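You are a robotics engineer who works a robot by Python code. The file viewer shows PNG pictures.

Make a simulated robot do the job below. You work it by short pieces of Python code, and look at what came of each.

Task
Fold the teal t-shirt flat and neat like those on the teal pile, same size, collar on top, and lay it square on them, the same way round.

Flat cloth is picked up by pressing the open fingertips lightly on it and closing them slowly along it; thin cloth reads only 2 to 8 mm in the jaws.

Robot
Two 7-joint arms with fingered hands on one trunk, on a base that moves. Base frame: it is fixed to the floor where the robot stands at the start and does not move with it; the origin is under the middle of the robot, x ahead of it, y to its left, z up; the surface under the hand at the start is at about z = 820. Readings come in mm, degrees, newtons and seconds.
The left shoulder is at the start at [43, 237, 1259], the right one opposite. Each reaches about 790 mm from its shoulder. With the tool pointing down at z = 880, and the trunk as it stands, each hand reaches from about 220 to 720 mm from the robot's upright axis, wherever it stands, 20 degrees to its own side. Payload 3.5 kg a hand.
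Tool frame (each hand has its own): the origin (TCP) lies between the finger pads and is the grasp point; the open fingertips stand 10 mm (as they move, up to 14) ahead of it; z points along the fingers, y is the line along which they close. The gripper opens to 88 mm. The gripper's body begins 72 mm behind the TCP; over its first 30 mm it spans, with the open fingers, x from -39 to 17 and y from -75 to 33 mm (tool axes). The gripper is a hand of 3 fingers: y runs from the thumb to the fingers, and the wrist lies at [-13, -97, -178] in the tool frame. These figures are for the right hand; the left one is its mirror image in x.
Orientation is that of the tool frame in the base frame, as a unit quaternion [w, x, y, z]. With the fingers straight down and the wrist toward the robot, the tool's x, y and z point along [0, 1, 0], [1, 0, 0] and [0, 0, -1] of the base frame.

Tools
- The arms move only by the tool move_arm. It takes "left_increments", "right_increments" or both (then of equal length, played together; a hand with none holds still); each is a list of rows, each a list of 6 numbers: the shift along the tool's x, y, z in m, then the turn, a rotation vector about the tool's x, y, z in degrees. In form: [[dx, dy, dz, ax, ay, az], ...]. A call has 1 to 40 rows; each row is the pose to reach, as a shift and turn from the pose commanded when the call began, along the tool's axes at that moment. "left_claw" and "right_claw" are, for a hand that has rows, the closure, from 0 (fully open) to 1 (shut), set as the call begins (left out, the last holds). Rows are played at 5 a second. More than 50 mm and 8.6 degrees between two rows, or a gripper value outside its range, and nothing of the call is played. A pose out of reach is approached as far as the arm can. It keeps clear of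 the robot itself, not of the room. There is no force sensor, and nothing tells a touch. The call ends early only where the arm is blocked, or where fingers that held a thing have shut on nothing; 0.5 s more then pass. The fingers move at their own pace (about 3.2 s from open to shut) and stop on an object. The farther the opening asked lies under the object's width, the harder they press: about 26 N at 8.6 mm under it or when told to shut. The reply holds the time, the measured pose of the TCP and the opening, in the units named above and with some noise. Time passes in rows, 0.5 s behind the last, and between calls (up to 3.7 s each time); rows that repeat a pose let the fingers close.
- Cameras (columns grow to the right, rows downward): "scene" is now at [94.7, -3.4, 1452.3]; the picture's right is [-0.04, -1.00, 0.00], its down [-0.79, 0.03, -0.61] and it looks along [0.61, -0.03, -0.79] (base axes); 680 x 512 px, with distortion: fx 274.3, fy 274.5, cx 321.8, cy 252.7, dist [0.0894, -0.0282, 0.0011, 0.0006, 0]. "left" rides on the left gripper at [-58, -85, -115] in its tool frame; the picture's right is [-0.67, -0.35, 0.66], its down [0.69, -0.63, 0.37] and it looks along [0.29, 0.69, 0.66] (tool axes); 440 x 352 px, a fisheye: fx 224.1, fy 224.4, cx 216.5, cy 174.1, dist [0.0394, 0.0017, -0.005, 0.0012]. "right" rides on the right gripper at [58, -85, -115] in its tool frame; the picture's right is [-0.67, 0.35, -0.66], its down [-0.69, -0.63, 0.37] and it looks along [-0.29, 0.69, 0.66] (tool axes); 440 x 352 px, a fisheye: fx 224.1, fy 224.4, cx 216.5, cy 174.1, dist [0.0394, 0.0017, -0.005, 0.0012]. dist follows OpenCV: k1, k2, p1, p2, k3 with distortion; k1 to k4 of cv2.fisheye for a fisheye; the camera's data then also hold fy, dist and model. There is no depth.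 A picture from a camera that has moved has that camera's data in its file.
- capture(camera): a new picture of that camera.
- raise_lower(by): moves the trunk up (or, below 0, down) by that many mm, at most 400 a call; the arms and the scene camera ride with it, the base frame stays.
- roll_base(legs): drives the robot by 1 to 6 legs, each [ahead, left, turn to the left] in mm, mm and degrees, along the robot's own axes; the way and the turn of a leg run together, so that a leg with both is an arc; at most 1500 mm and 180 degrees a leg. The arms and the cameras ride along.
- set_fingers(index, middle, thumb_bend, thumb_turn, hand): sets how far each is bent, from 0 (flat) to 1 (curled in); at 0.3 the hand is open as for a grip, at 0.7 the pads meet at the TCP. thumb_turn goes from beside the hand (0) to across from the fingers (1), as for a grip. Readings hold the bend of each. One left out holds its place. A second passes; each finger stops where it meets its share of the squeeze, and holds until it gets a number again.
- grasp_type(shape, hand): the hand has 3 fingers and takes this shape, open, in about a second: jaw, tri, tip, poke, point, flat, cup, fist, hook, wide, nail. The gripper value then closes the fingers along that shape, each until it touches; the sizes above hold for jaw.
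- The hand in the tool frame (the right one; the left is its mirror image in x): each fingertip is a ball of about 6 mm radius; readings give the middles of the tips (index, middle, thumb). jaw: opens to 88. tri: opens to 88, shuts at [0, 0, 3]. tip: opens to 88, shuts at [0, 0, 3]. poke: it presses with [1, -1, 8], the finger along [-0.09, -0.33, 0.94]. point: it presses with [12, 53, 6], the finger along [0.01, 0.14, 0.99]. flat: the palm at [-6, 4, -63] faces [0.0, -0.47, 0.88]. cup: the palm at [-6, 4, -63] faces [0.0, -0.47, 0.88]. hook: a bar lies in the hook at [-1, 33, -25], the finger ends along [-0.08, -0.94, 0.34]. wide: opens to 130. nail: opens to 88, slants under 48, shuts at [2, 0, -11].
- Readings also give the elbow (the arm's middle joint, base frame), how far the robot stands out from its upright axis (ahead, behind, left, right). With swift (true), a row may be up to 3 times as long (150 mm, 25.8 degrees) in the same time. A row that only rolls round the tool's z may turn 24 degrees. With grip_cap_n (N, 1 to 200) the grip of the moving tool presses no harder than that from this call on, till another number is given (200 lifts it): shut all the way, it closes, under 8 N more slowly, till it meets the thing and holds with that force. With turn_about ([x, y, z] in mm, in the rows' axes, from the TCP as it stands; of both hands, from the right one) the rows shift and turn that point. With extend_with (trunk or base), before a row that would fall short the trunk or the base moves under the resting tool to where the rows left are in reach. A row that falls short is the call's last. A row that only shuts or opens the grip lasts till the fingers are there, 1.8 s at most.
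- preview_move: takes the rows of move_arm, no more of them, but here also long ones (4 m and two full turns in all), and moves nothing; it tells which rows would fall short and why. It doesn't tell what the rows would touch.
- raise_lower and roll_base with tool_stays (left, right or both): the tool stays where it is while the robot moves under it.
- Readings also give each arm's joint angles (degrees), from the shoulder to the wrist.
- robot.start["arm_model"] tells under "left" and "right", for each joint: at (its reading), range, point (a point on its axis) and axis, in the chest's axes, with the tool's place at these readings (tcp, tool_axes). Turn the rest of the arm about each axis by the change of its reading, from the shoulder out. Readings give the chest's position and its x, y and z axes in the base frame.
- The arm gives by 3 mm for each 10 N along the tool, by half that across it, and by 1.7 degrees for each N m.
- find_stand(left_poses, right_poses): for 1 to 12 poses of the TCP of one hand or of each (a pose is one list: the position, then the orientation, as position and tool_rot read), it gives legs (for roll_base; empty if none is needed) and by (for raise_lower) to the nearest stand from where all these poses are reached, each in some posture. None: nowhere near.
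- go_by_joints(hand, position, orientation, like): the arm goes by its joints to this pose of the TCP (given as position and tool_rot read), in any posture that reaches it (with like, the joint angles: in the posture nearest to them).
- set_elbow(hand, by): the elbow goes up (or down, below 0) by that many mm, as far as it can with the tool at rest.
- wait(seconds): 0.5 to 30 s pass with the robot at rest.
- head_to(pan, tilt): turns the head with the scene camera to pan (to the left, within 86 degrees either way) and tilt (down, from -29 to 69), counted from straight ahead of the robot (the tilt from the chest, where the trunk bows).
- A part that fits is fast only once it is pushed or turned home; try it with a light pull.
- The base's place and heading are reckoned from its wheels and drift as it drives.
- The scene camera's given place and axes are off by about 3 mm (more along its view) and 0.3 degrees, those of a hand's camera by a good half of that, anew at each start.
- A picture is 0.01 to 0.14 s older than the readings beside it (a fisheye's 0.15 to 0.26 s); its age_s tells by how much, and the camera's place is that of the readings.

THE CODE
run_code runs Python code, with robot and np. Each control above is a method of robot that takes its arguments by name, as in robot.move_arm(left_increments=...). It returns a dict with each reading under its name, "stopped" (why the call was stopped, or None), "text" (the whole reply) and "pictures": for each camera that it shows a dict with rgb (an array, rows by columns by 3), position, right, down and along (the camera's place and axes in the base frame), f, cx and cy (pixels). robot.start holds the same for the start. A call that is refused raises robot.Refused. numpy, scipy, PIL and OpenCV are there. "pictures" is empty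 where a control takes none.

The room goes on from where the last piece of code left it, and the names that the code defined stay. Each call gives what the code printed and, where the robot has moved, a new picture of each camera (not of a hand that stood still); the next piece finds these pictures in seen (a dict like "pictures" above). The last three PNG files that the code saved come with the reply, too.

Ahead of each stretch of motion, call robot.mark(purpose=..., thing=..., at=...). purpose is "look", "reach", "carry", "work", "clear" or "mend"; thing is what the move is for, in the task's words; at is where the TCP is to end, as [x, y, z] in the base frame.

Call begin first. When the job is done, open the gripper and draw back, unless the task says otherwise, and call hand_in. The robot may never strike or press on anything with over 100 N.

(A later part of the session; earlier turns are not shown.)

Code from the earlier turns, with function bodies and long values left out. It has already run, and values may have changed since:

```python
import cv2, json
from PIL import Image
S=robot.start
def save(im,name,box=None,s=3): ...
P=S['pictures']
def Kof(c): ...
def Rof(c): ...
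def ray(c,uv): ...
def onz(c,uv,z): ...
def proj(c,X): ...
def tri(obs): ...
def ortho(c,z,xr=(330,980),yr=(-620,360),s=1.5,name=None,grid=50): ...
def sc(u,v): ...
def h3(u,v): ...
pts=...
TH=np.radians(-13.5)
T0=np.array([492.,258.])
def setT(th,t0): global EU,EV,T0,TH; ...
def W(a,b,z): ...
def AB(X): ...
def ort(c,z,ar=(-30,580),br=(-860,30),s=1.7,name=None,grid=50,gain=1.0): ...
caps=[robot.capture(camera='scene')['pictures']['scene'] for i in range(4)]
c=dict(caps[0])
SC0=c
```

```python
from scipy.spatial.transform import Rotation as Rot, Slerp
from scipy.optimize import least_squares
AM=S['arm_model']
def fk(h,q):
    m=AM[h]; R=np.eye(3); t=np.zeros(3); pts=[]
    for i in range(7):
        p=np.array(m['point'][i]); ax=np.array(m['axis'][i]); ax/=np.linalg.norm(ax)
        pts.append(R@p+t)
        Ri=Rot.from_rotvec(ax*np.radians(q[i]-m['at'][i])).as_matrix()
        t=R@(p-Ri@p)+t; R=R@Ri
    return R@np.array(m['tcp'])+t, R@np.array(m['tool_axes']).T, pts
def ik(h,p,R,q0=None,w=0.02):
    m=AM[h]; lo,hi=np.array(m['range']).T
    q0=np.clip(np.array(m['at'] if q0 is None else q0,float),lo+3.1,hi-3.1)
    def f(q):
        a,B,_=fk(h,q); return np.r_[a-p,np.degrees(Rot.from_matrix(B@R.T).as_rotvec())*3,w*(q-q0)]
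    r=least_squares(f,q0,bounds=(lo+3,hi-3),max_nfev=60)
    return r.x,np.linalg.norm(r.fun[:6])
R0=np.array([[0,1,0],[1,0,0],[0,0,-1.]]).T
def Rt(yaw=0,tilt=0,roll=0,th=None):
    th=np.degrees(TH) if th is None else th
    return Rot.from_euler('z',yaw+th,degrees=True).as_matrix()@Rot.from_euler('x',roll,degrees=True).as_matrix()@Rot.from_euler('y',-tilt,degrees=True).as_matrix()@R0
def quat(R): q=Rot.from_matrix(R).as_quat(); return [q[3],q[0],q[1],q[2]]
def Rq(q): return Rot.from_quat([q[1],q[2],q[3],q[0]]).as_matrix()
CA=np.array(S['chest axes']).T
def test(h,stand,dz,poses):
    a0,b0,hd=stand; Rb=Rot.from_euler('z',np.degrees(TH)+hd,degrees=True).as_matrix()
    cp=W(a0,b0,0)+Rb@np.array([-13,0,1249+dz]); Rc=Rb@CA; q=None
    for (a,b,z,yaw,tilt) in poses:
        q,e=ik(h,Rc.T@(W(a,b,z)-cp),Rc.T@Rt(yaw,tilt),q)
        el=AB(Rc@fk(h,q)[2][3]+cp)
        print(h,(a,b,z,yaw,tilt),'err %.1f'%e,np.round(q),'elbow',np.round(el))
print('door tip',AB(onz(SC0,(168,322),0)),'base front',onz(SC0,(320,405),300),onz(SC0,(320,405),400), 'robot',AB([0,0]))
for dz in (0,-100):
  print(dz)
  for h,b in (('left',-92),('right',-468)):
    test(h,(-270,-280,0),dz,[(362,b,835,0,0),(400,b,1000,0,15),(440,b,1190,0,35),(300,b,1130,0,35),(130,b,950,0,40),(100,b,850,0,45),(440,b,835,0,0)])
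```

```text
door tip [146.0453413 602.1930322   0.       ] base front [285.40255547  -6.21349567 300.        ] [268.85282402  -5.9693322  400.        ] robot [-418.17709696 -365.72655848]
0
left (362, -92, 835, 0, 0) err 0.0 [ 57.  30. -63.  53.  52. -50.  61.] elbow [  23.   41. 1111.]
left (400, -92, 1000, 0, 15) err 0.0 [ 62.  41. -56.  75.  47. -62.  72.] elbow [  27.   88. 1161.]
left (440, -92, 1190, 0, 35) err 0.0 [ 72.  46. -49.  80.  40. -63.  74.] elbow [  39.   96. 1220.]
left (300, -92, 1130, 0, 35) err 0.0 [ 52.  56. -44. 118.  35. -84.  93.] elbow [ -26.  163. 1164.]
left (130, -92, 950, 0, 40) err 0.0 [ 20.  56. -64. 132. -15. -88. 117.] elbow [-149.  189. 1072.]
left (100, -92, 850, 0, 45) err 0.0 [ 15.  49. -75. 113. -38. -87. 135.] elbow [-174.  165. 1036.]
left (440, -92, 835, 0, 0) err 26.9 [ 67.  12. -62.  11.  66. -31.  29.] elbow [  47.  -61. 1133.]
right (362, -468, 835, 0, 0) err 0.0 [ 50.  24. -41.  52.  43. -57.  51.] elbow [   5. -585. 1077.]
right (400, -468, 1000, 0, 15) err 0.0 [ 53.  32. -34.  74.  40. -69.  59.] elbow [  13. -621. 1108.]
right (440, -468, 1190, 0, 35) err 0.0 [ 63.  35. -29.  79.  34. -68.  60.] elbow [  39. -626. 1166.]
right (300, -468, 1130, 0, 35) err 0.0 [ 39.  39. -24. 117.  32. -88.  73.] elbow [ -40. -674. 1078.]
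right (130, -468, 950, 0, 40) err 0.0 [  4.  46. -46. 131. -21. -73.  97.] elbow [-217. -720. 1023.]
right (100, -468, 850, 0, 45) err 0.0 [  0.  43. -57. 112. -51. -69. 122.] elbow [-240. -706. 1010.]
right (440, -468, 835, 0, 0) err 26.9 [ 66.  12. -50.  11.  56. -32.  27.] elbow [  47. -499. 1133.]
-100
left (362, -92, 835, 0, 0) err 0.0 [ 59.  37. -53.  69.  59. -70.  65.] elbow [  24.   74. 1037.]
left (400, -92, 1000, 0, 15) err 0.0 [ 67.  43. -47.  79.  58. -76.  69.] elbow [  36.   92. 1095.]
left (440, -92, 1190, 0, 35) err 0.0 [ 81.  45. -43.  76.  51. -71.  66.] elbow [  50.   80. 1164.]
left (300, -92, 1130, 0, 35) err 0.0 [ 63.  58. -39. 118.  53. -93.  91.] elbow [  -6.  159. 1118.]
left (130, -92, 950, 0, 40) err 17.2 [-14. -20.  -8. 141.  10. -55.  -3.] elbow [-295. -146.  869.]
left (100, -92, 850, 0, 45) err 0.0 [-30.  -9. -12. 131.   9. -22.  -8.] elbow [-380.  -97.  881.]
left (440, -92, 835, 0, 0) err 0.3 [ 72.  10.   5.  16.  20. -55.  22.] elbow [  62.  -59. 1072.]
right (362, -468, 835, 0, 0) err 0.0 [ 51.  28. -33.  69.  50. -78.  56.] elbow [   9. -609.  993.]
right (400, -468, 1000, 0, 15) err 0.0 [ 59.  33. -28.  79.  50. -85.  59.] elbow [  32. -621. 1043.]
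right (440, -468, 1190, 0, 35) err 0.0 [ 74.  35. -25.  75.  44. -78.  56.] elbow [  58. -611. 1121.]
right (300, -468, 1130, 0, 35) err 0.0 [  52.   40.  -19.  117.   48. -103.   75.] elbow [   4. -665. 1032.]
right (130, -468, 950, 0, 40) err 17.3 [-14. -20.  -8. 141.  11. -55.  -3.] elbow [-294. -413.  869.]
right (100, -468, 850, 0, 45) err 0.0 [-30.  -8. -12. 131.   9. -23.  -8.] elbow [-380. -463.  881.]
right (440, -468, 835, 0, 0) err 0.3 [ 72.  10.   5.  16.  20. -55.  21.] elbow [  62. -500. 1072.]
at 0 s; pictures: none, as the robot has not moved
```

```python
ST=dict(S)
def upd(r):
    global ST
    for k,v in r.items():
        if k!='pictures': ST[k]=v
    return r
def show(r=None):
    if r is not None: upd(r)
    print('stopped',ST['stopped'],'t',ST['time_s'],'base',ST['robot x, y, heading'],'chest',ST['chest position'])
    for h in ('left','right'):
        print(h,np.round(AB(ST[h+'_position']),1),'open',ST[h+'_opening'],'bend',ST[h+'_bend'],'q',ST[h+'_joint angles'],'tips',ST[h+'_fingertips'])
def leg_to(a,b,hd):
    x,y,h=ST['robot x, y, heading']; d=W(a,b,0)[:2]-[x,y]; h=np.radians(h)
    d=np.array([[np.cos(h),np.sin(h)],[-np.sin(h),np.cos(h)]])@d
    t=TH+np.radians(hd)-h
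    V=np.eye(2) if abs(t)<1e-4 else np.array([[np.sin(t),-(1-np.cos(t))],[1-np.cos(t),np.sin(t)]])/t
    v=np.linalg.solve(V,d); return [float(v[0]),float(v[1]),float(np.degrees(t))]
leg=leg_to(-250,-280,0); print(leg)
robot.mark(purpose='reach',thing='teal t-shirt',at=W(362,-92,835).tolist())
r=robot.roll_base(legs=[leg]); show(r); print(r['text'])
```

```text
[177.6934870550813, 65.6587427694764, -13.299999999999999]
stopped None t 2.0 base [182.8, 44.3, -13.1] chest [174.2, 46.8, 1249.1]
left [ 209.1 -176.3 1126.2] open 87.7 bend [0.3, 0.3, 0.3, 0.97] q [65.6, 41.7, -41.5, 120.6, 98.5, -136.6, 121.6] tips [[-4.4, 49.0, 2.2], [8.7, 49.4, 3.0], [0.1, -50.3, 1.8]]
right [ 185.9 -466.5 1052.6] open 87.7 bend [0.3, 0.3, 0.3, 0.97] q [33.7, 35.8, -18.7, 130.1, 83.0, -140.2, 99.0] tips [[4.8, 48.6, 1.5], [-8.7, 50.0, 3.5], [0.0, -49.4, 1.2]]
time_s: 2.0
left_position: [654.2, 37.8, 1126.2]
left_tool_rot: [-0.001, 0.784, 0.621, -0.001]
left_opening: 87.7
left_shape: jaw
left_bend: [0.3, 0.3, 0.3, 0.97]
left_fingertips: [[-4.4, 49.0, 2.2], [8.7, 49.4, 3.0], [0.1, -50.3, 1.8]]
left_joint angles: [65.6, 41.7, -41.5, 120.6, 98.5, -136.6, 121.6]
left_elbow: [565.0, 334.0, 1186.0]
right_position: [563.9, -239.0, 1052.6]
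right_tool_rot: [-0.002, 0.783, 0.622, -0.002]
right_opening: 87.7
right_shape: jaw
right_bend: [0.3, 0.3, 0.3, 0.97]
right_fingertips: [[4.8, 48.6, 1.5], [-8.7, 50.0, 3.5], [0.0, -49.4, 1.2]]
right_joint angles: [33.7, 35.8, -18.7, 130.1, 83.0, -140.2, 99.0]
right_elbow: [299.0, -382.0, 1054.0]
trunk travel left (down, up): [-324.0, 130.0]
robot x, y, heading: [182.8, 44.3, -13.1]
stands out: [520.0, 260.0, 440.0, 460.0]
chest position: [174.2, 46.8, 1249.1]
chest axes: [[0.9725, -0.227, -0.0512], [0.2273, 0.9738, -0.0003], [0.05, -0.0114, 0.9987]]
head pan, tilt: [-2.3, 49.4]
at 2 s; pictures: scene, right, left
```

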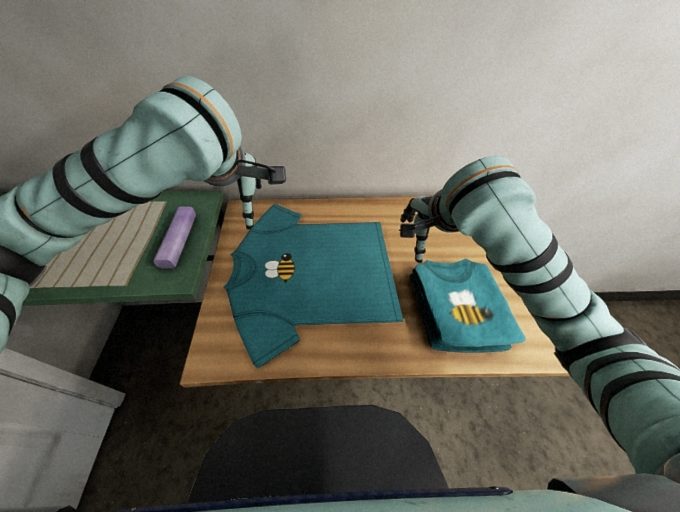

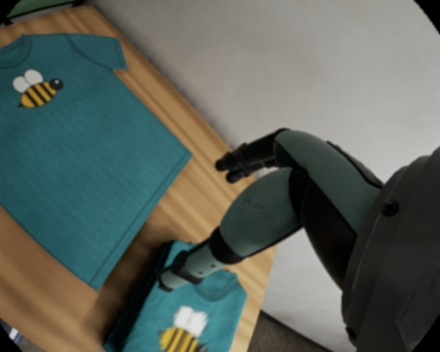

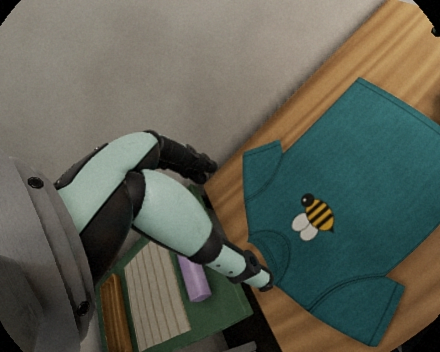

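```python
def cap(n,k=4):
    cs=[robot.capture(camera=n)['pictures'][n] for i in range(k)]
    c=dict(cs[-1]); c['rgb']=np.mean([q['rgb'] for q in cs],0).astype(np.uint8); return c
C1={n:cap(n) for n in ('scene','left','right')}
ort(C1['scene'],829,name='a.png')
Image.fromarray(np.hstack([ort(C1['left'],829,(0,560),(-520,0),1.6),ort(C1['right'],829,(0,560),(-520,0),1.6)])).save('b.png')
Image.fromarray(np.hstack([ort(C1['scene'],875,(-20,300),(-780,-480),2.5),ort(C1['right'],875,(-20,300),(-780,-480),2.5)])).save('c.png')
```

```text
at 2 s; pictures: a.png, b.png, c.png
```

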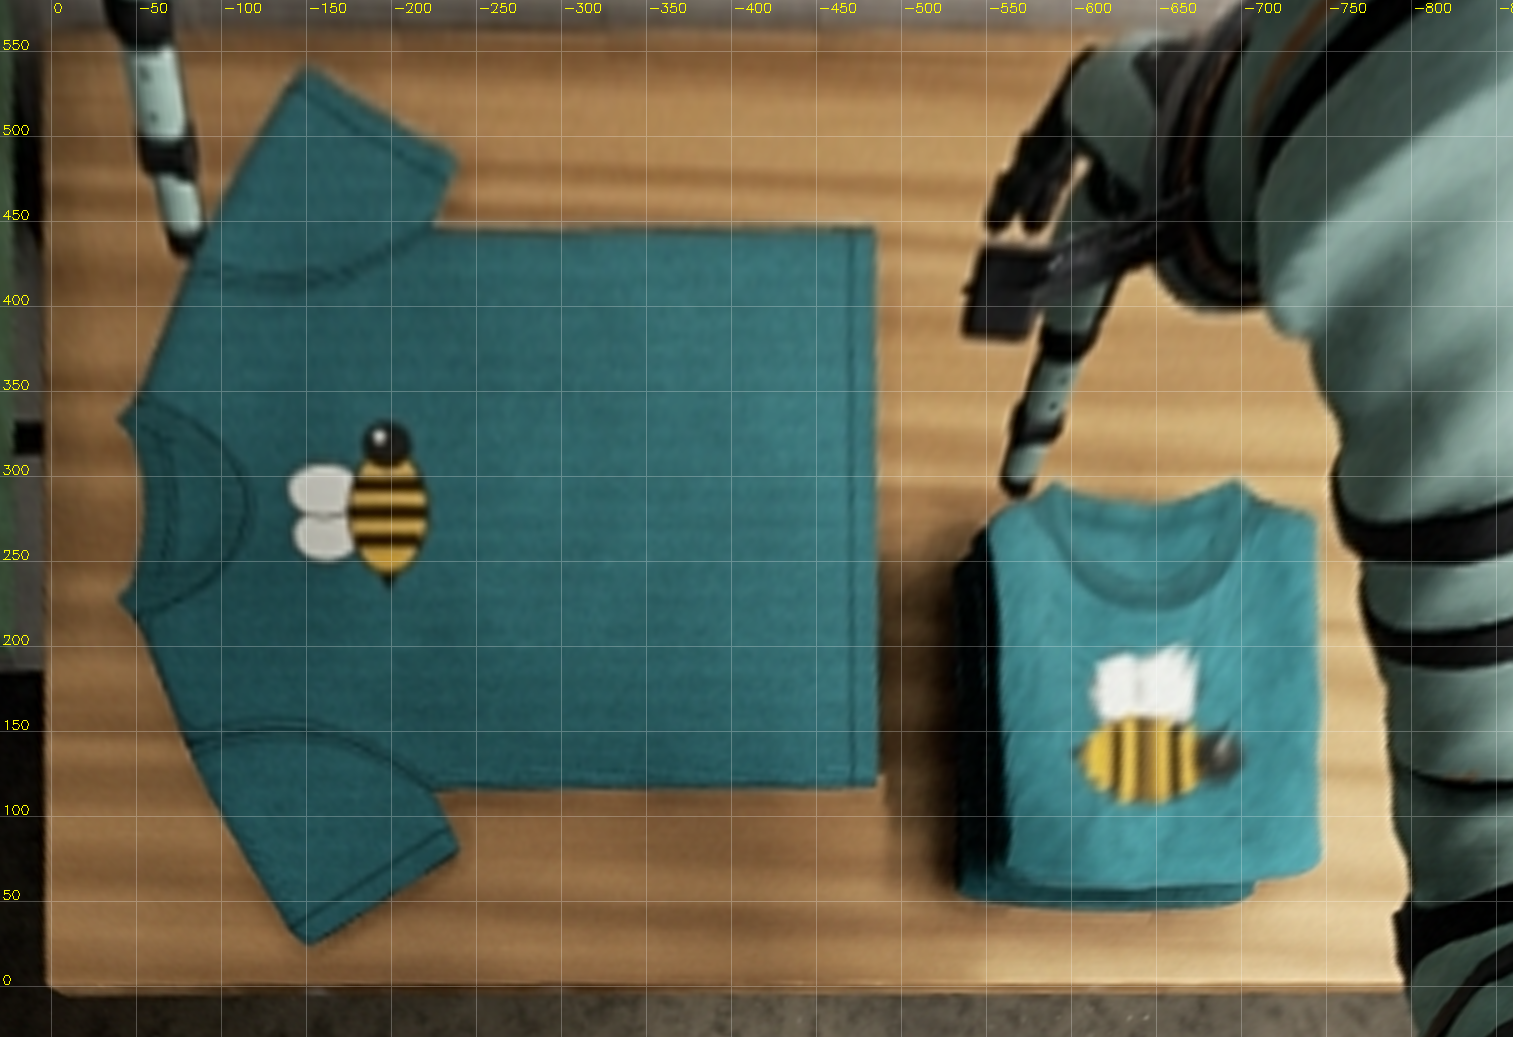

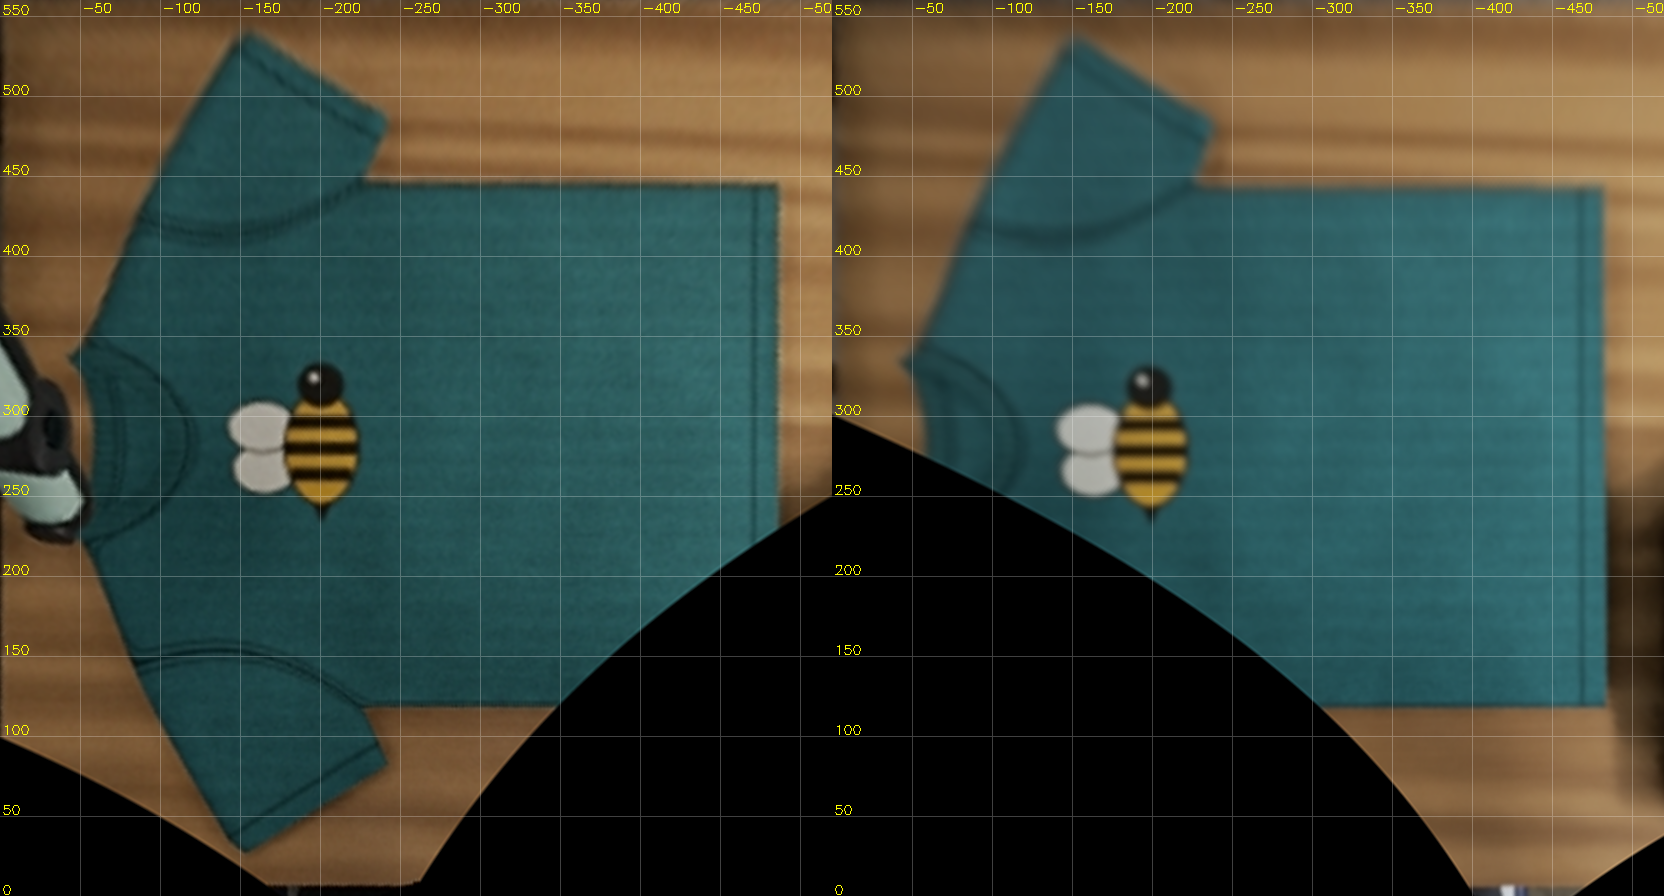

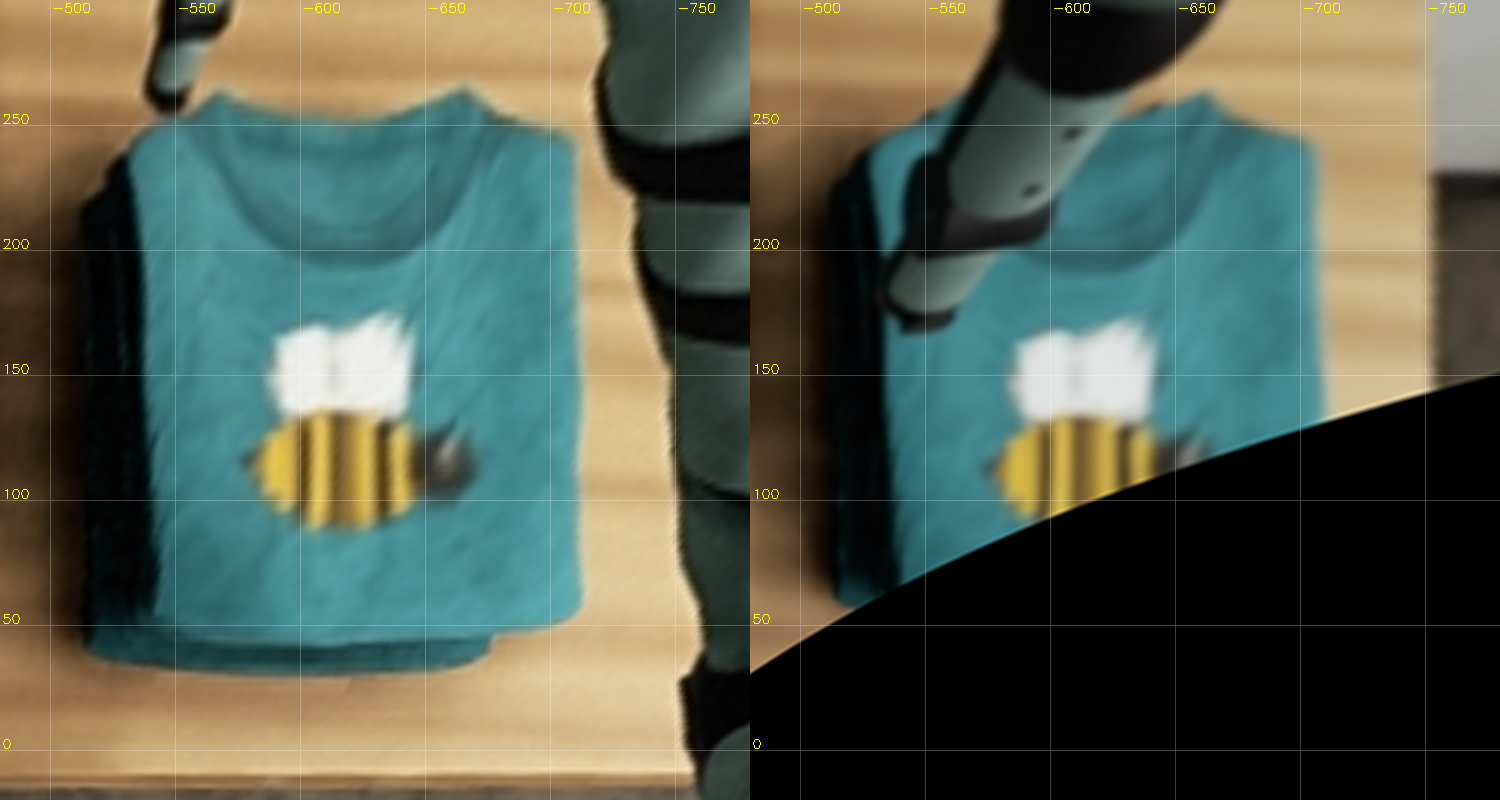

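```python
from scipy.interpolate import PchipInterpolator
CMD={}
def sync():
    for h in ('left','right'): CMD[h]=(np.array(ST[h+'_position'],float),Rq(ST[h+'_tool_rot']))
sync()
def pose(w):
    w=list(w)+[0]*(6-len(w)); return W(*w[:3]),Rt(*w[3:6])
def plan(paths,step=35,astep=6,ease=True,n=None):
    # paths: hand -> list of waypoints (a,b,z,yaw,tilt,roll), same count for each hand
    PS={h:[CMD[h]]+[pose(w) if not isinstance(w[0],np.ndarray) else w for w in ws] for h,ws in paths.items()}
    m=len(next(iter(PS.values())))
    d=[max(max(np.linalg.norm(p[i+1][0]-p[i][0])/step,np.degrees(Rot.from_matrix(p[i][1].T@p[i+1][1]).magnitude())/astep,1e-3) for p in PS.values()) for i in range(m-1)]
    s=np.r_[0,np.cumsum(d)]
    if n is None: n=max(1,int(np.ceil(s[-1]+(1.5 if ease and s[-1]>2 else 0))))
    t=np.arange(1,n+1)/n
    if ease and n>3:
        v=np.minimum(1,np.minimum(np.arange(1,n+1)/2.,np.arange(n,0,-1)/2.5)); t=np.cumsum(v)/v.sum()
    t=np.minimum(t*s[-1],s[-1]); out={}
    for h,p in PS.items():
        X=PchipInterpolator(s,np.array([q[0] for q in p]))(t); Rs=Slerp(s,Rot.from_matrix([q[1] for q in p]))(t).as_matrix()
        out[h]=list(zip(X,Rs))
    return out
def rows(h,L):
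    p0,R=CMD[h]
    return [[*map(float,R.T@(p-p0)/1000),*map(float,np.degrees(Rot.from_matrix(R.T@Q).as_rotvec()))] for p,Q in L]
def play(pl,claw=None,**kw):
    args={h+'_increments':rows(h,L) for h,L in pl.items()}
    if claw is not None:
        for h in pl:
            v=claw.get(h) if isinstance(claw,dict) else claw
            if v is not None: args[h+'_claw']=float(v)
    r=robot.move_arm(**args,**kw); upd(r)
    if r['stopped']: print('STOPPED',r['text']); sync()
    else:
        for h,L in pl.items(): CMD[h]=L[-1]
    return r
def go(paths,claw=None,step=35,astep=6,ease=True,n=None,**kw): return play(plan(paths,step,astep,ease,n),claw,**kw)
def prev(paths,**k):
    pl=plan(paths,**k); print(robot.preview_move(**{h+'_increments':rows(h,L) for h,L in pl.items()})['text'])
def err():
    for h in CMD:
        e=np.array(ST[h+'_position'])-CMD[h][0]
        print(h,'meas-cmd (a,b,z)',np.round([e[:2]@EV,e[:2]@EU,e[2]],1),'ang',np.round(np.degrees(Rot.from_matrix(CMD[h][1].T@Rq(ST[h+'_tool_rot'])).as_rotvec()),1))
pa={'left':[(368,-90,865)],'right':[(368,-466,865)]}
prev(pa)
robot.mark(purpose='reach',thing='teal t-shirt',at=W(368,-90,835).tolist())
r=go(pa,claw=0.3); show(); err()
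```

```text
every row is in reach
left fingertips at the last pose, as now bent (base frame): [[872.0, 69.0, 866.0], [876.0, 82.0, 865.0], [777.0, 97.0, 867.0]]
right fingertips at the last pose, as now bent (base frame): [[787.0, -287.0, 866.0], [785.0, -301.0, 865.0], [690.0, -269.0, 867.0]]
stopped None t 5.4 base [182.7, 44.4, -13.1] chest [172.1, 47.0, 1249.2]
left [364.9 -89.7 868.5] open 61.0 bend [0.42, 0.42, 0.43, 0.99] q [48.0, 30.2, -43.7, 67.5, 46.5, -66.9, 59.7] tips [[-4.3, 36.2, 3.6], [9.3, 37.1, 2.9], [0.7, -36.5, 2.0]]
right [ 365.2 -466.   867.6] open 63.5 bend [0.42, 0.42, 0.4, 0.99] q [42.9, 24.1, -30.2, 67.9, 40.4, -71.6, 52.7] tips [[4.6, 36.4, 2.9], [-9.5, 35.9, 2.1], [-0.3, -38.8, 3.0]]
left meas-cmd (a,b,z) [-3.1  0.3  3.5] ang [-0.1  0.1 -0.2]
right meas-cmd (a,b,z) [-2.8 -0.   2.6] ang [-0.  -0.2  0.1]
at 5 s; pictures: scene, right, left
```

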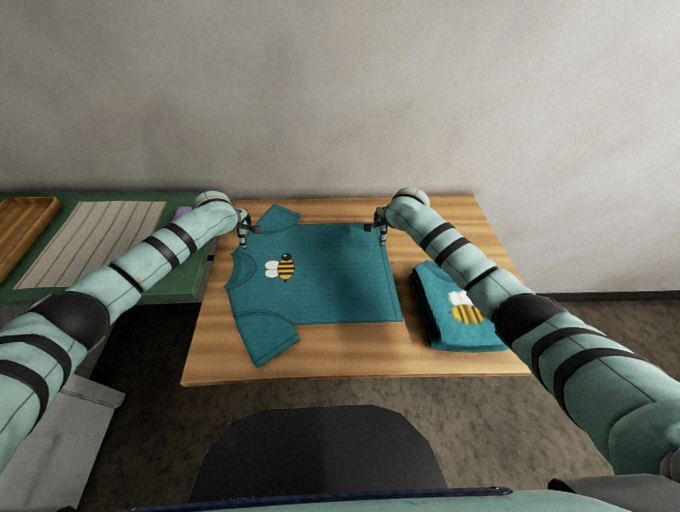

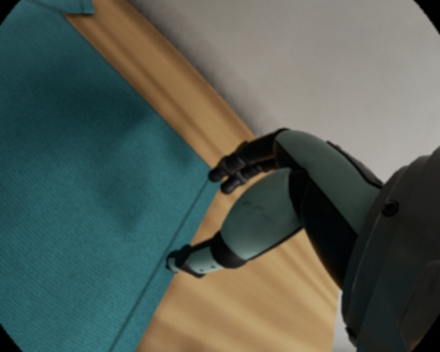

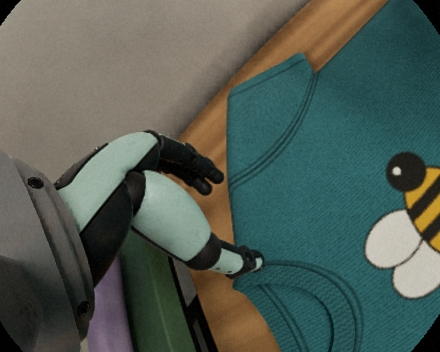

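```python
r=robot.capture(camera='left'); print(r['text']); upd(r); err()
C2={n:cap(n) for n in ('scene','left','right')}
def zscan(c1,c2,ar,br,zs=np.arange(816,840,1.)):
    out=[]
    for z in zs:
        A=[cv2.GaussianBlur(ort(c,z,ar,br,2,grid=0).astype(np.float32),(0,0),2) for c in (c1,c2)]
        A=[(a[...,0]-a[...,0].mean())/a[...,0].std() for a in A]
        out.append((A[0]*A[1]).mean())
    i=int(np.argmax(out)); return zs[i],round(float(out[i]),3)
print('bee',zscan(C1['left'],C2['left'],(260,345),(-210,-130)),zscan(C1['right'],C2['left'],(260,345),(-210,-130)),zscan(C2['scene'],C2['left'],(260,345),(-210,-130)))
print('pit',zscan(C1['left'],C2['left'],(420,510),(-270,-190)),zscan(C1['right'],C2['left'],(420,510),(-270,-190)))
print('edge',zscan(C1['right'],C2['right'],(425,470),(-440,-300)),zscan(C1['left'],C2['right'],(425,470),(-440,-300)))
print('hem',zscan(C1['right'],C2['right'],(270,330),(-500,-440)),zscan(C1['left'],C2['right'],(270,330),(-500,-440)))
Image.fromarray(np.hstack([ort(C2['left'],829,(230,560),(-280,0),2.7,gain=1.3),ort(C2['right'],829,(230,560),(-560,-280),2.7,gain=1.3)])).save('a.png')
save(C2['left']['rgb'],'b.png',(150,30,440,352),4);save(C2['right']['rgb'],'c.png',(0,0,300,352),3)
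```

```text
taken
left meas-cmd (a,b,z) [-3.1  0.3  3.5] ang [-0.1  0.1 -0.2]
right meas-cmd (a,b,z) [-2.8 -0.   2.6] ang [-0.  -0.2  0.1]
bee (np.float64(829.0), 0.821) (np.float64(829.0), 0.811) (np.float64(829.0), 0.805)
pit (np.float64(826.0), 0.973) (np.float64(831.0), 0.987)
edge (np.float64(824.0), 0.987) (np.float64(817.0), 0.983)
hem (np.float64(834.0), 0.98) (np.float64(830.0), 0.99)
at 5 s; pictures: a.png, b.png, c.png
```

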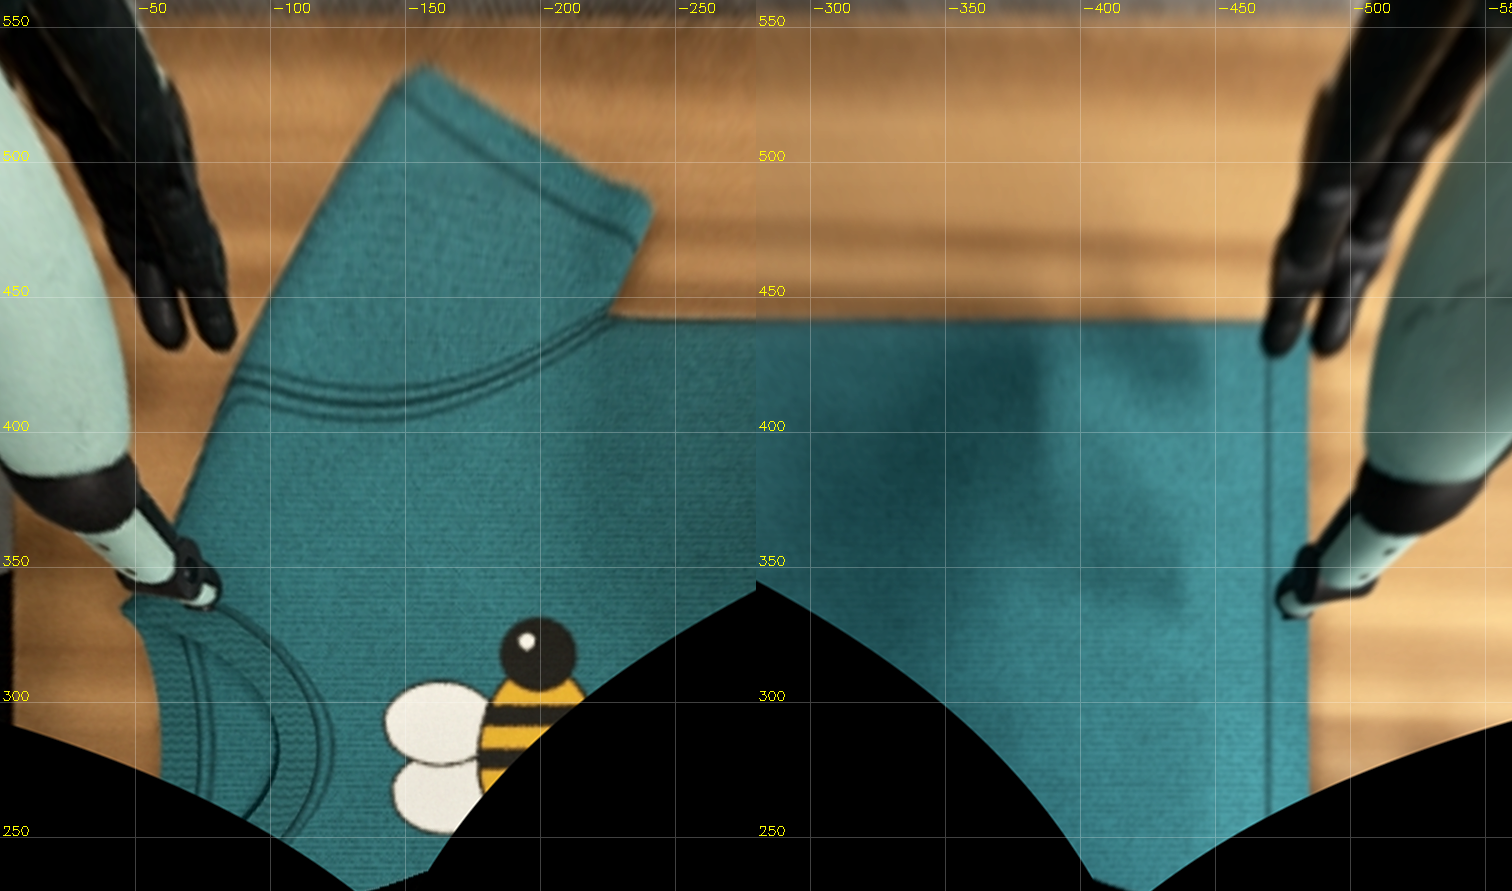

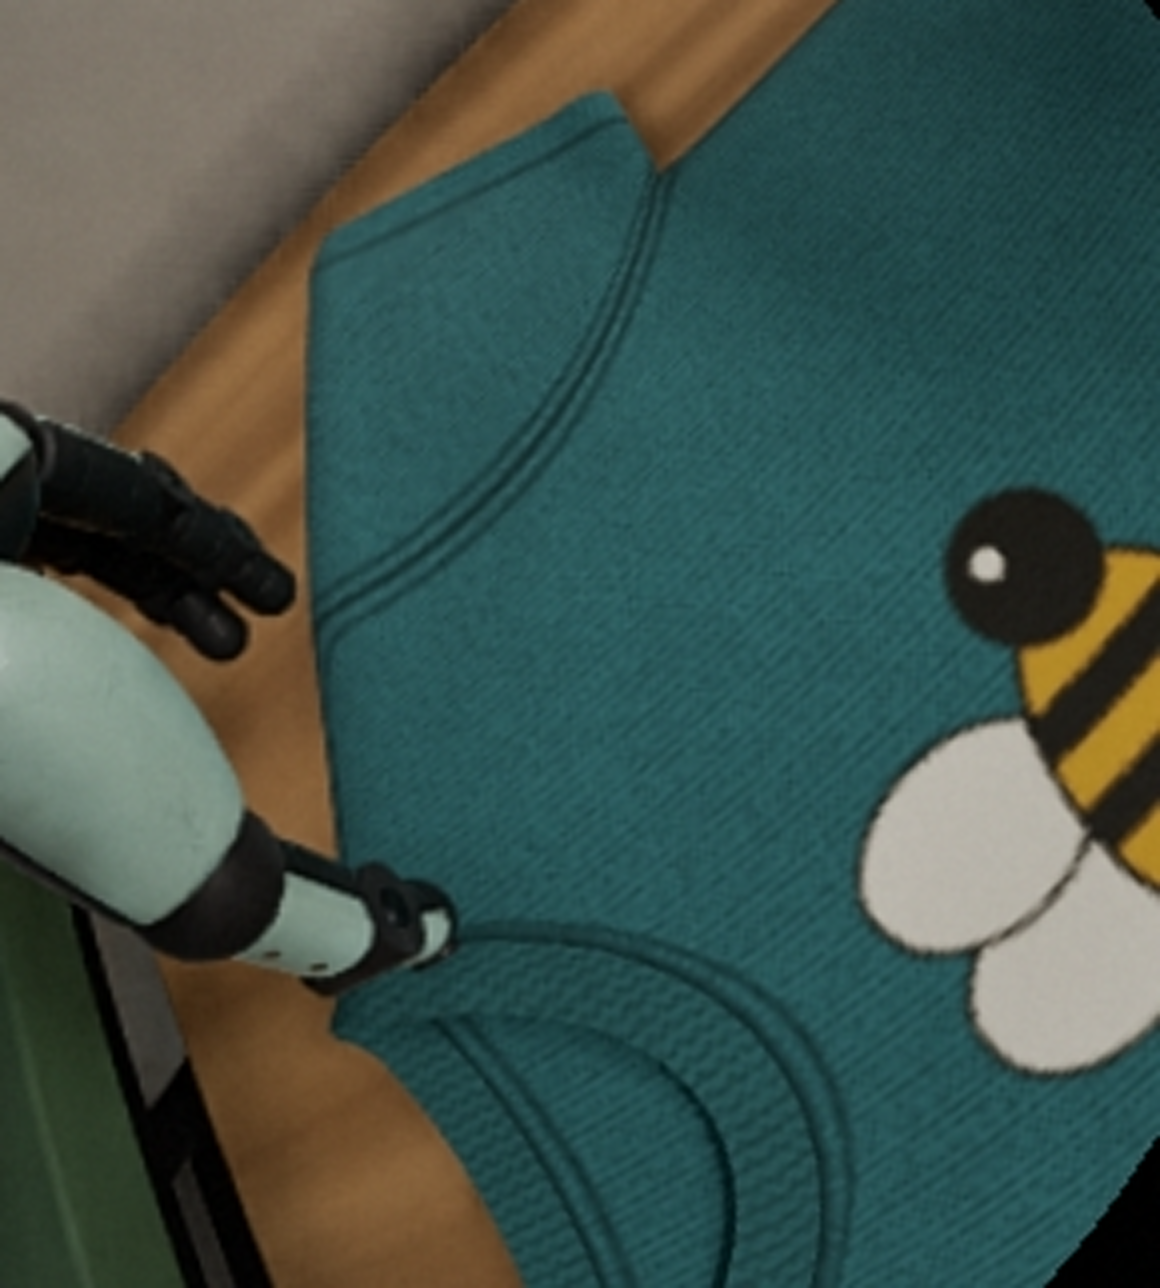

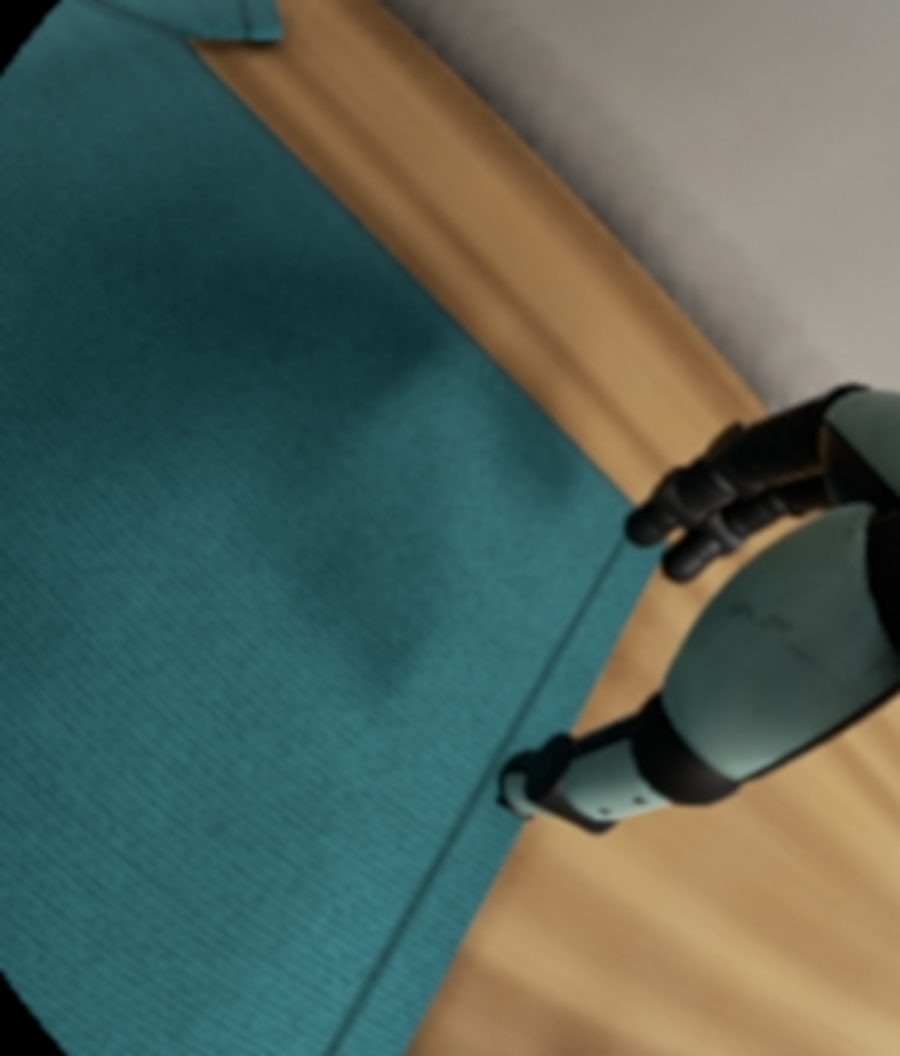

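```python
def tcp_from_cam(h,c):
    sg=-1 if h=='left' else 1
    R=Rq(ST[h+'_tool_rot']); off=OFF[h]
    return c['position']-R@off
OFF={h:Rq(S[h+'_tool_rot']).T@(P[h]['position']-np.array(S[h+'_position'])) for h in ('left','right')}
print(OFF)
for h in OFF: print(h,np.round(AB(tcp_from_cam(h,C2[h])),1), np.round(AB(tcp_from_cam(h,seen[h])),1))
print(C2['scene']['position'],C1['scene']['position'])
print(robot.capture(camera='right').keys())
```

```text
{'left': array([ -58.22050728,  -85.21779469, -115.3       ]), 'right': array([  57.6429456 ,  -85.96253764, -114.8570544 ])}
left [365.  -89.6 868.7] [365.  -89.6 868.7]
right [ 365.2 -466.6  867.9] [ 365.2 -466.6  867.9]
[ 276.3   19.6 1452.3] [ 278.7   19.3 1452.1]
dict_keys(['stopped', 'text', 'taken', 'pictures'])
at 5 s; pictures: none, as the robot has not moved
```

```python
sync()
r=go({'left':[(367,-95,836)],'right':[(367,-467,836)]},step=10); show(); err()
```

```text
stopped None t 6.8 base [182.7, 44.4, -13.1] chest [172.3, 46.9, 1249.2]
left [367.2 -95.4 835. ] open 61.0 bend [0.42, 0.42, 0.43, 0.99] q [47.9, 26.8, -45.2, 60.2, 43.3, -60.0, 56.7] tips [[-4.3, 36.2, 3.6], [9.3, 37.1, 2.9], [0.7, -36.5, 2.0]]
right [ 367.5 -466.3  836.1] open 63.5 bend [0.42, 0.42, 0.4, 0.99] q [43.0, 22.3, -31.8, 61.3, 37.4, -64.4, 50.3] tips [[4.6, 36.4, 2.9], [-9.5, 35.9, 2.1], [-0.3, -38.8, 3.0]]
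left meas-cmd (a,b,z) [ 0.2 -0.4 -1. ] ang [ 0.2 -0.   0.3]
right meas-cmd (a,b,z) [0.5 0.7 0.1] ang [-0.  -0.2  0.1]
at 7 s; pictures: scene, right, left
```

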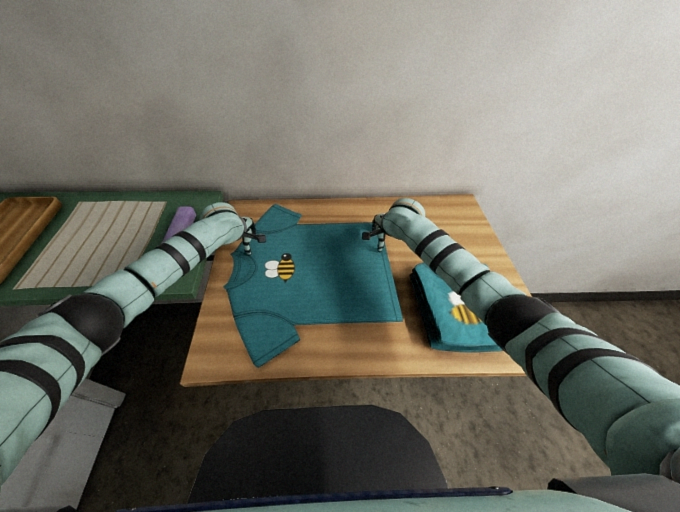

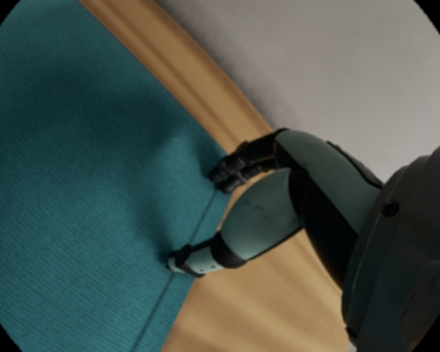

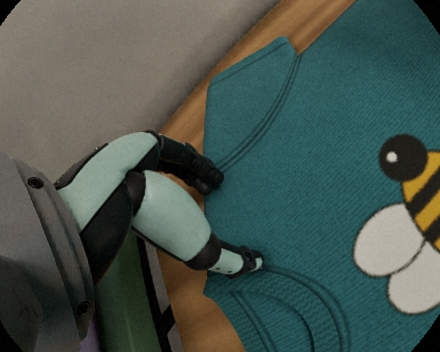

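```python
C3={n:cap(n) for n in ('left','right')}
print('bee',zscan(C3['left'],C2['left'],(290,345),(-210,-130),np.arange(820,836,.5)))
print('edge',zscan(C3['right'],C2['right'],(425,470),(-440,-300),np.arange(816,836,.5)))
r=go({'left':[(367,-95,832)],'right':[(367,-467,831.5)]},n=1); show(); err()
```

```text
bee (np.float64(825.5), 0.993)
edge (np.float64(820.5), 0.981)
stopped None t 7.5 base [182.7, 44.4, -13.1] chest [171.9, 47.1, 1249.2]
left [367.4 -95.7 832. ] open 61.0 bend [0.42, 0.42, 0.43, 0.99] q [48.0, 26.4, -45.4, 59.3, 43.0, -59.2, 56.4] tips [[-4.3, 36.2, 3.6], [9.3, 37.1, 2.9], [0.7, -36.5, 2.0]]
right [ 367.6 -467.   832.6] open 63.5 bend [0.42, 0.42, 0.4, 0.99] q [43.0, 22.1, -32.0, 60.4, 37.0, -63.4, 49.9] tips [[4.6, 36.4, 2.9], [-9.5, 35.9, 2.1], [-0.3, -38.8, 3.0]]
left meas-cmd (a,b,z) [ 0.4 -0.7  0. ] ang [-0.  -0.2  0.3]
right meas-cmd (a,b,z) [0.6 0.  1.1] ang [-0.  -0.2  0.1]
at 7 s; pictures: scene, right, left
```

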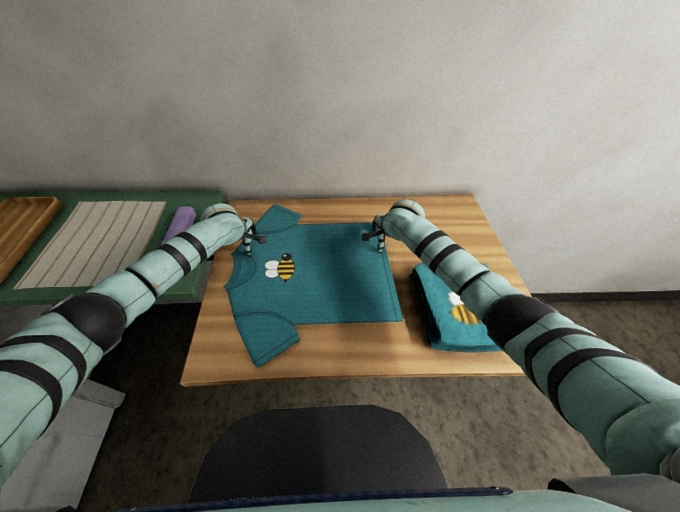

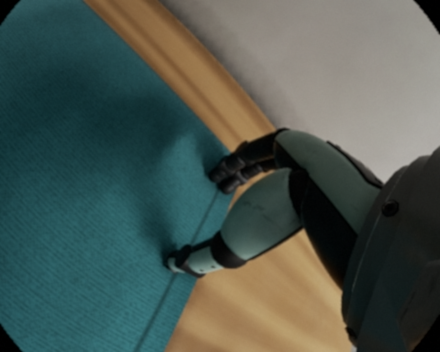

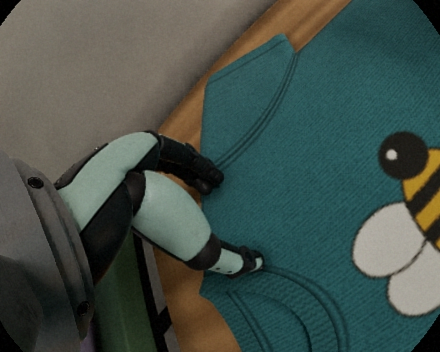

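```python
r=go({'left':[(367,-95,828)],'right':[(367,-467,827.5)]},n=1); show(); err()
C4={n:cap(n) for n in ('left','right')}
Image.fromarray(np.hstack([cv2.resize(C4['left']['rgb'][130:310,160:320],None,fx=5,fy=5,interpolation=cv2.INTER_CUBIC),cv2.resize(C4['right']['rgb'][130:310,130:290],None,fx=5,fy=5,interpolation=cv2.INTER_CUBIC)])).save('a.png')
```

```text
stopped None t 8.1 base [182.7, 44.4, -13.1] chest [169.8, 47.5, 1249.4]
left [366.8 -95.8 831. ] open 61.2 bend [0.42, 0.42, 0.43, 0.99] q [48.0, 26.1, -45.5, 58.6, 42.5, -58.4, 56.2] tips [[-4.3, 36.2, 3.6], [9.3, 37.1, 2.9], [0.7, -36.5, 2.0]]
right [ 367.2 -467.   831.6] open 63.2 bend [0.42, 0.42, 0.41, 0.99] q [43.1, 21.9, -32.1, 59.7, 36.7, -62.6, 49.7] tips [[5.0, 36.9, 3.1], [-9.0, 36.8, 3.5], [-0.3, -38.8, 3.0]]
left meas-cmd (a,b,z) [-0.2 -0.8  3. ] ang [-0.3 -0.1  0.3]
right meas-cmd (a,b,z) [0.2 0.  4.1] ang [-0.2 -0.1  0.1]
at 8 s; pictures: scene, a.png
```

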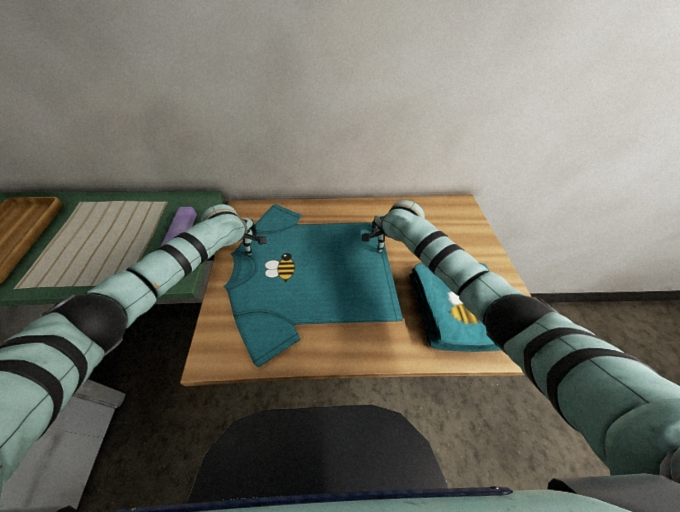

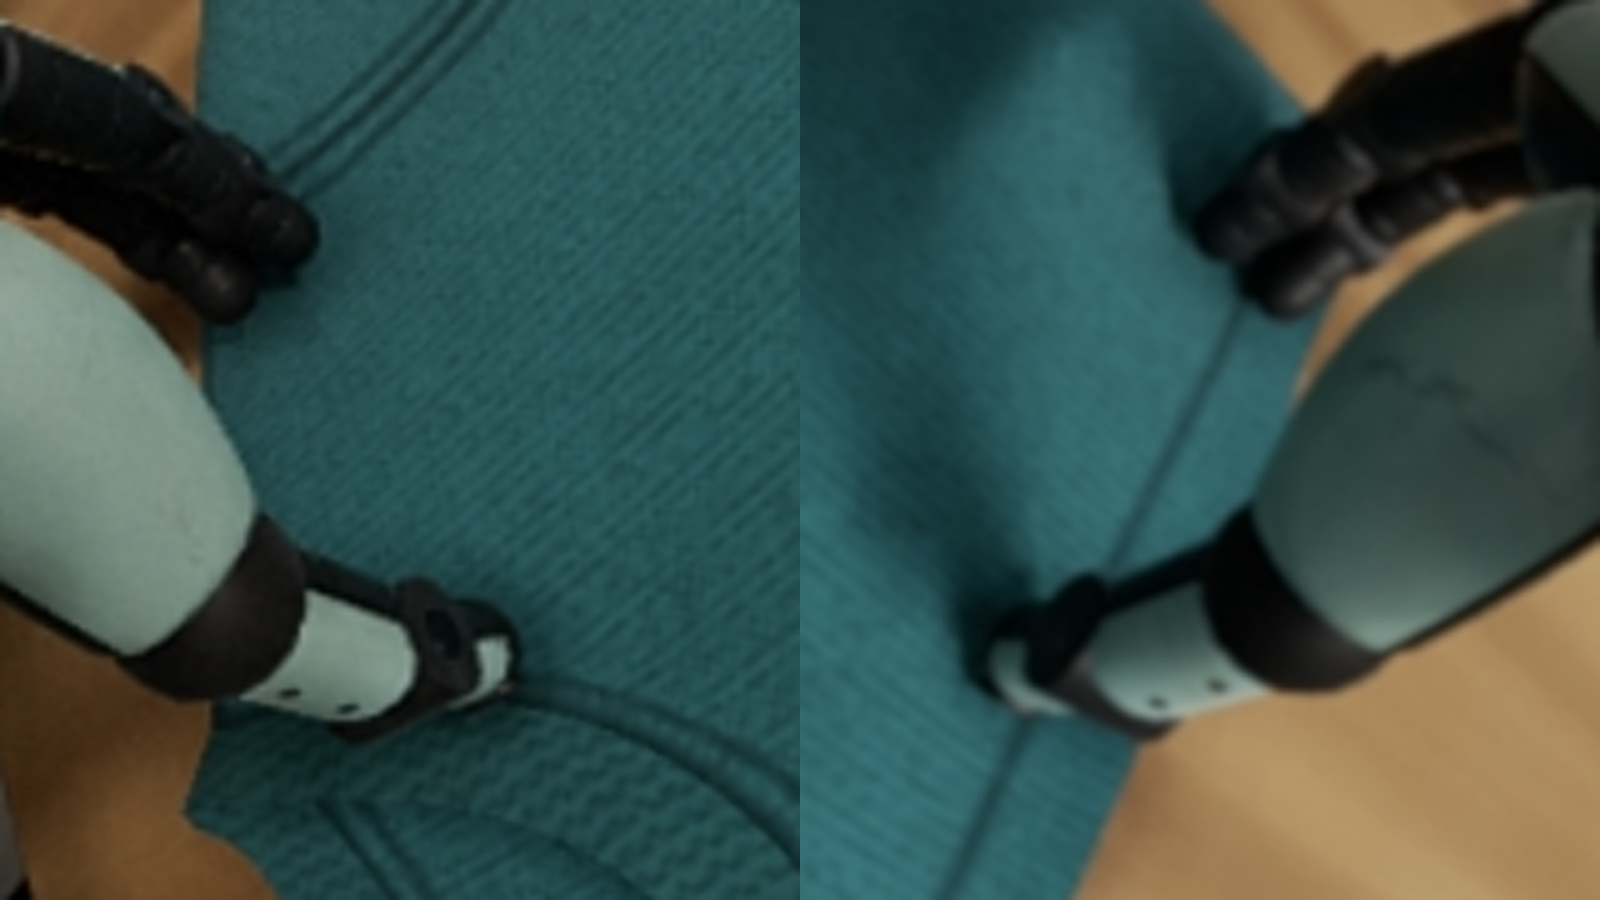

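```python
robot.mark(purpose='work',thing='teal t-shirt',at=W(367,-95,831).tolist())
def hold(hs,n,claw,dz=0,**kw):
    pl={h:[(CMD[h][0]+[0,0,dz],CMD[h][1])]*n for h in hs}
    return play(pl,claw,**kw)
r=hold(('left','right'),8,1.0,dz=1.5); show(); err()
def closeups(name='a.png',box=(110,330)):
    c={n:cap(n,2) for n in ('left','right')}
    g=lambda x: np.clip(x.astype(float)*1.4,0,255).astype(np.uint8)
    Image.fromarray(np.hstack([cv2.resize(g(c['left']['rgb'][60:352,130:400]),None,fx=3,fy=3,interpolation=cv2.INTER_CUBIC),cv2.resize(g(c['right']['rgb'][60:352,40:310]),None,fx=3,fy=3,interpolation=cv2.INTER_CUBIC)])).save(name)
    return c
closeups();ort(cap('scene'),825,name='b.png');
```

```text
stopped None t 10.2 base [182.7, 44.4, -13.1] chest [170.5, 47.3, 1249.2]
left [366.9 -96.4 831.8] open 18.0 bend [0.64, 0.64, 0.6, 1.0] q [48.0, 26.2, -45.4, 58.9, 42.9, -58.8, 56.2] tips [[-4.8, 12.1, 4.1], [9.5, 12.9, 2.9], [0.3, -18.9, 3.0]]
right [ 367.2 -466.5  832.3] open 18.7 bend [0.63, 0.64, 0.59, 1.0] q [43.1, 21.9, -32.0, 60.1, 36.8, -63.0, 49.8] tips [[5.0, 13.1, 3.7], [-9.1, 13.5, 3.3], [0.9, -19.2, 3.6]]
left meas-cmd (a,b,z) [-0.1 -1.4  2.3] ang [-0.1 -0.1  0.3]
right meas-cmd (a,b,z) [0.2 0.5 3.3] ang [-0.2  0.   0.1]
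at 11 s; pictures: scene, right, left, a.png, b.png
```

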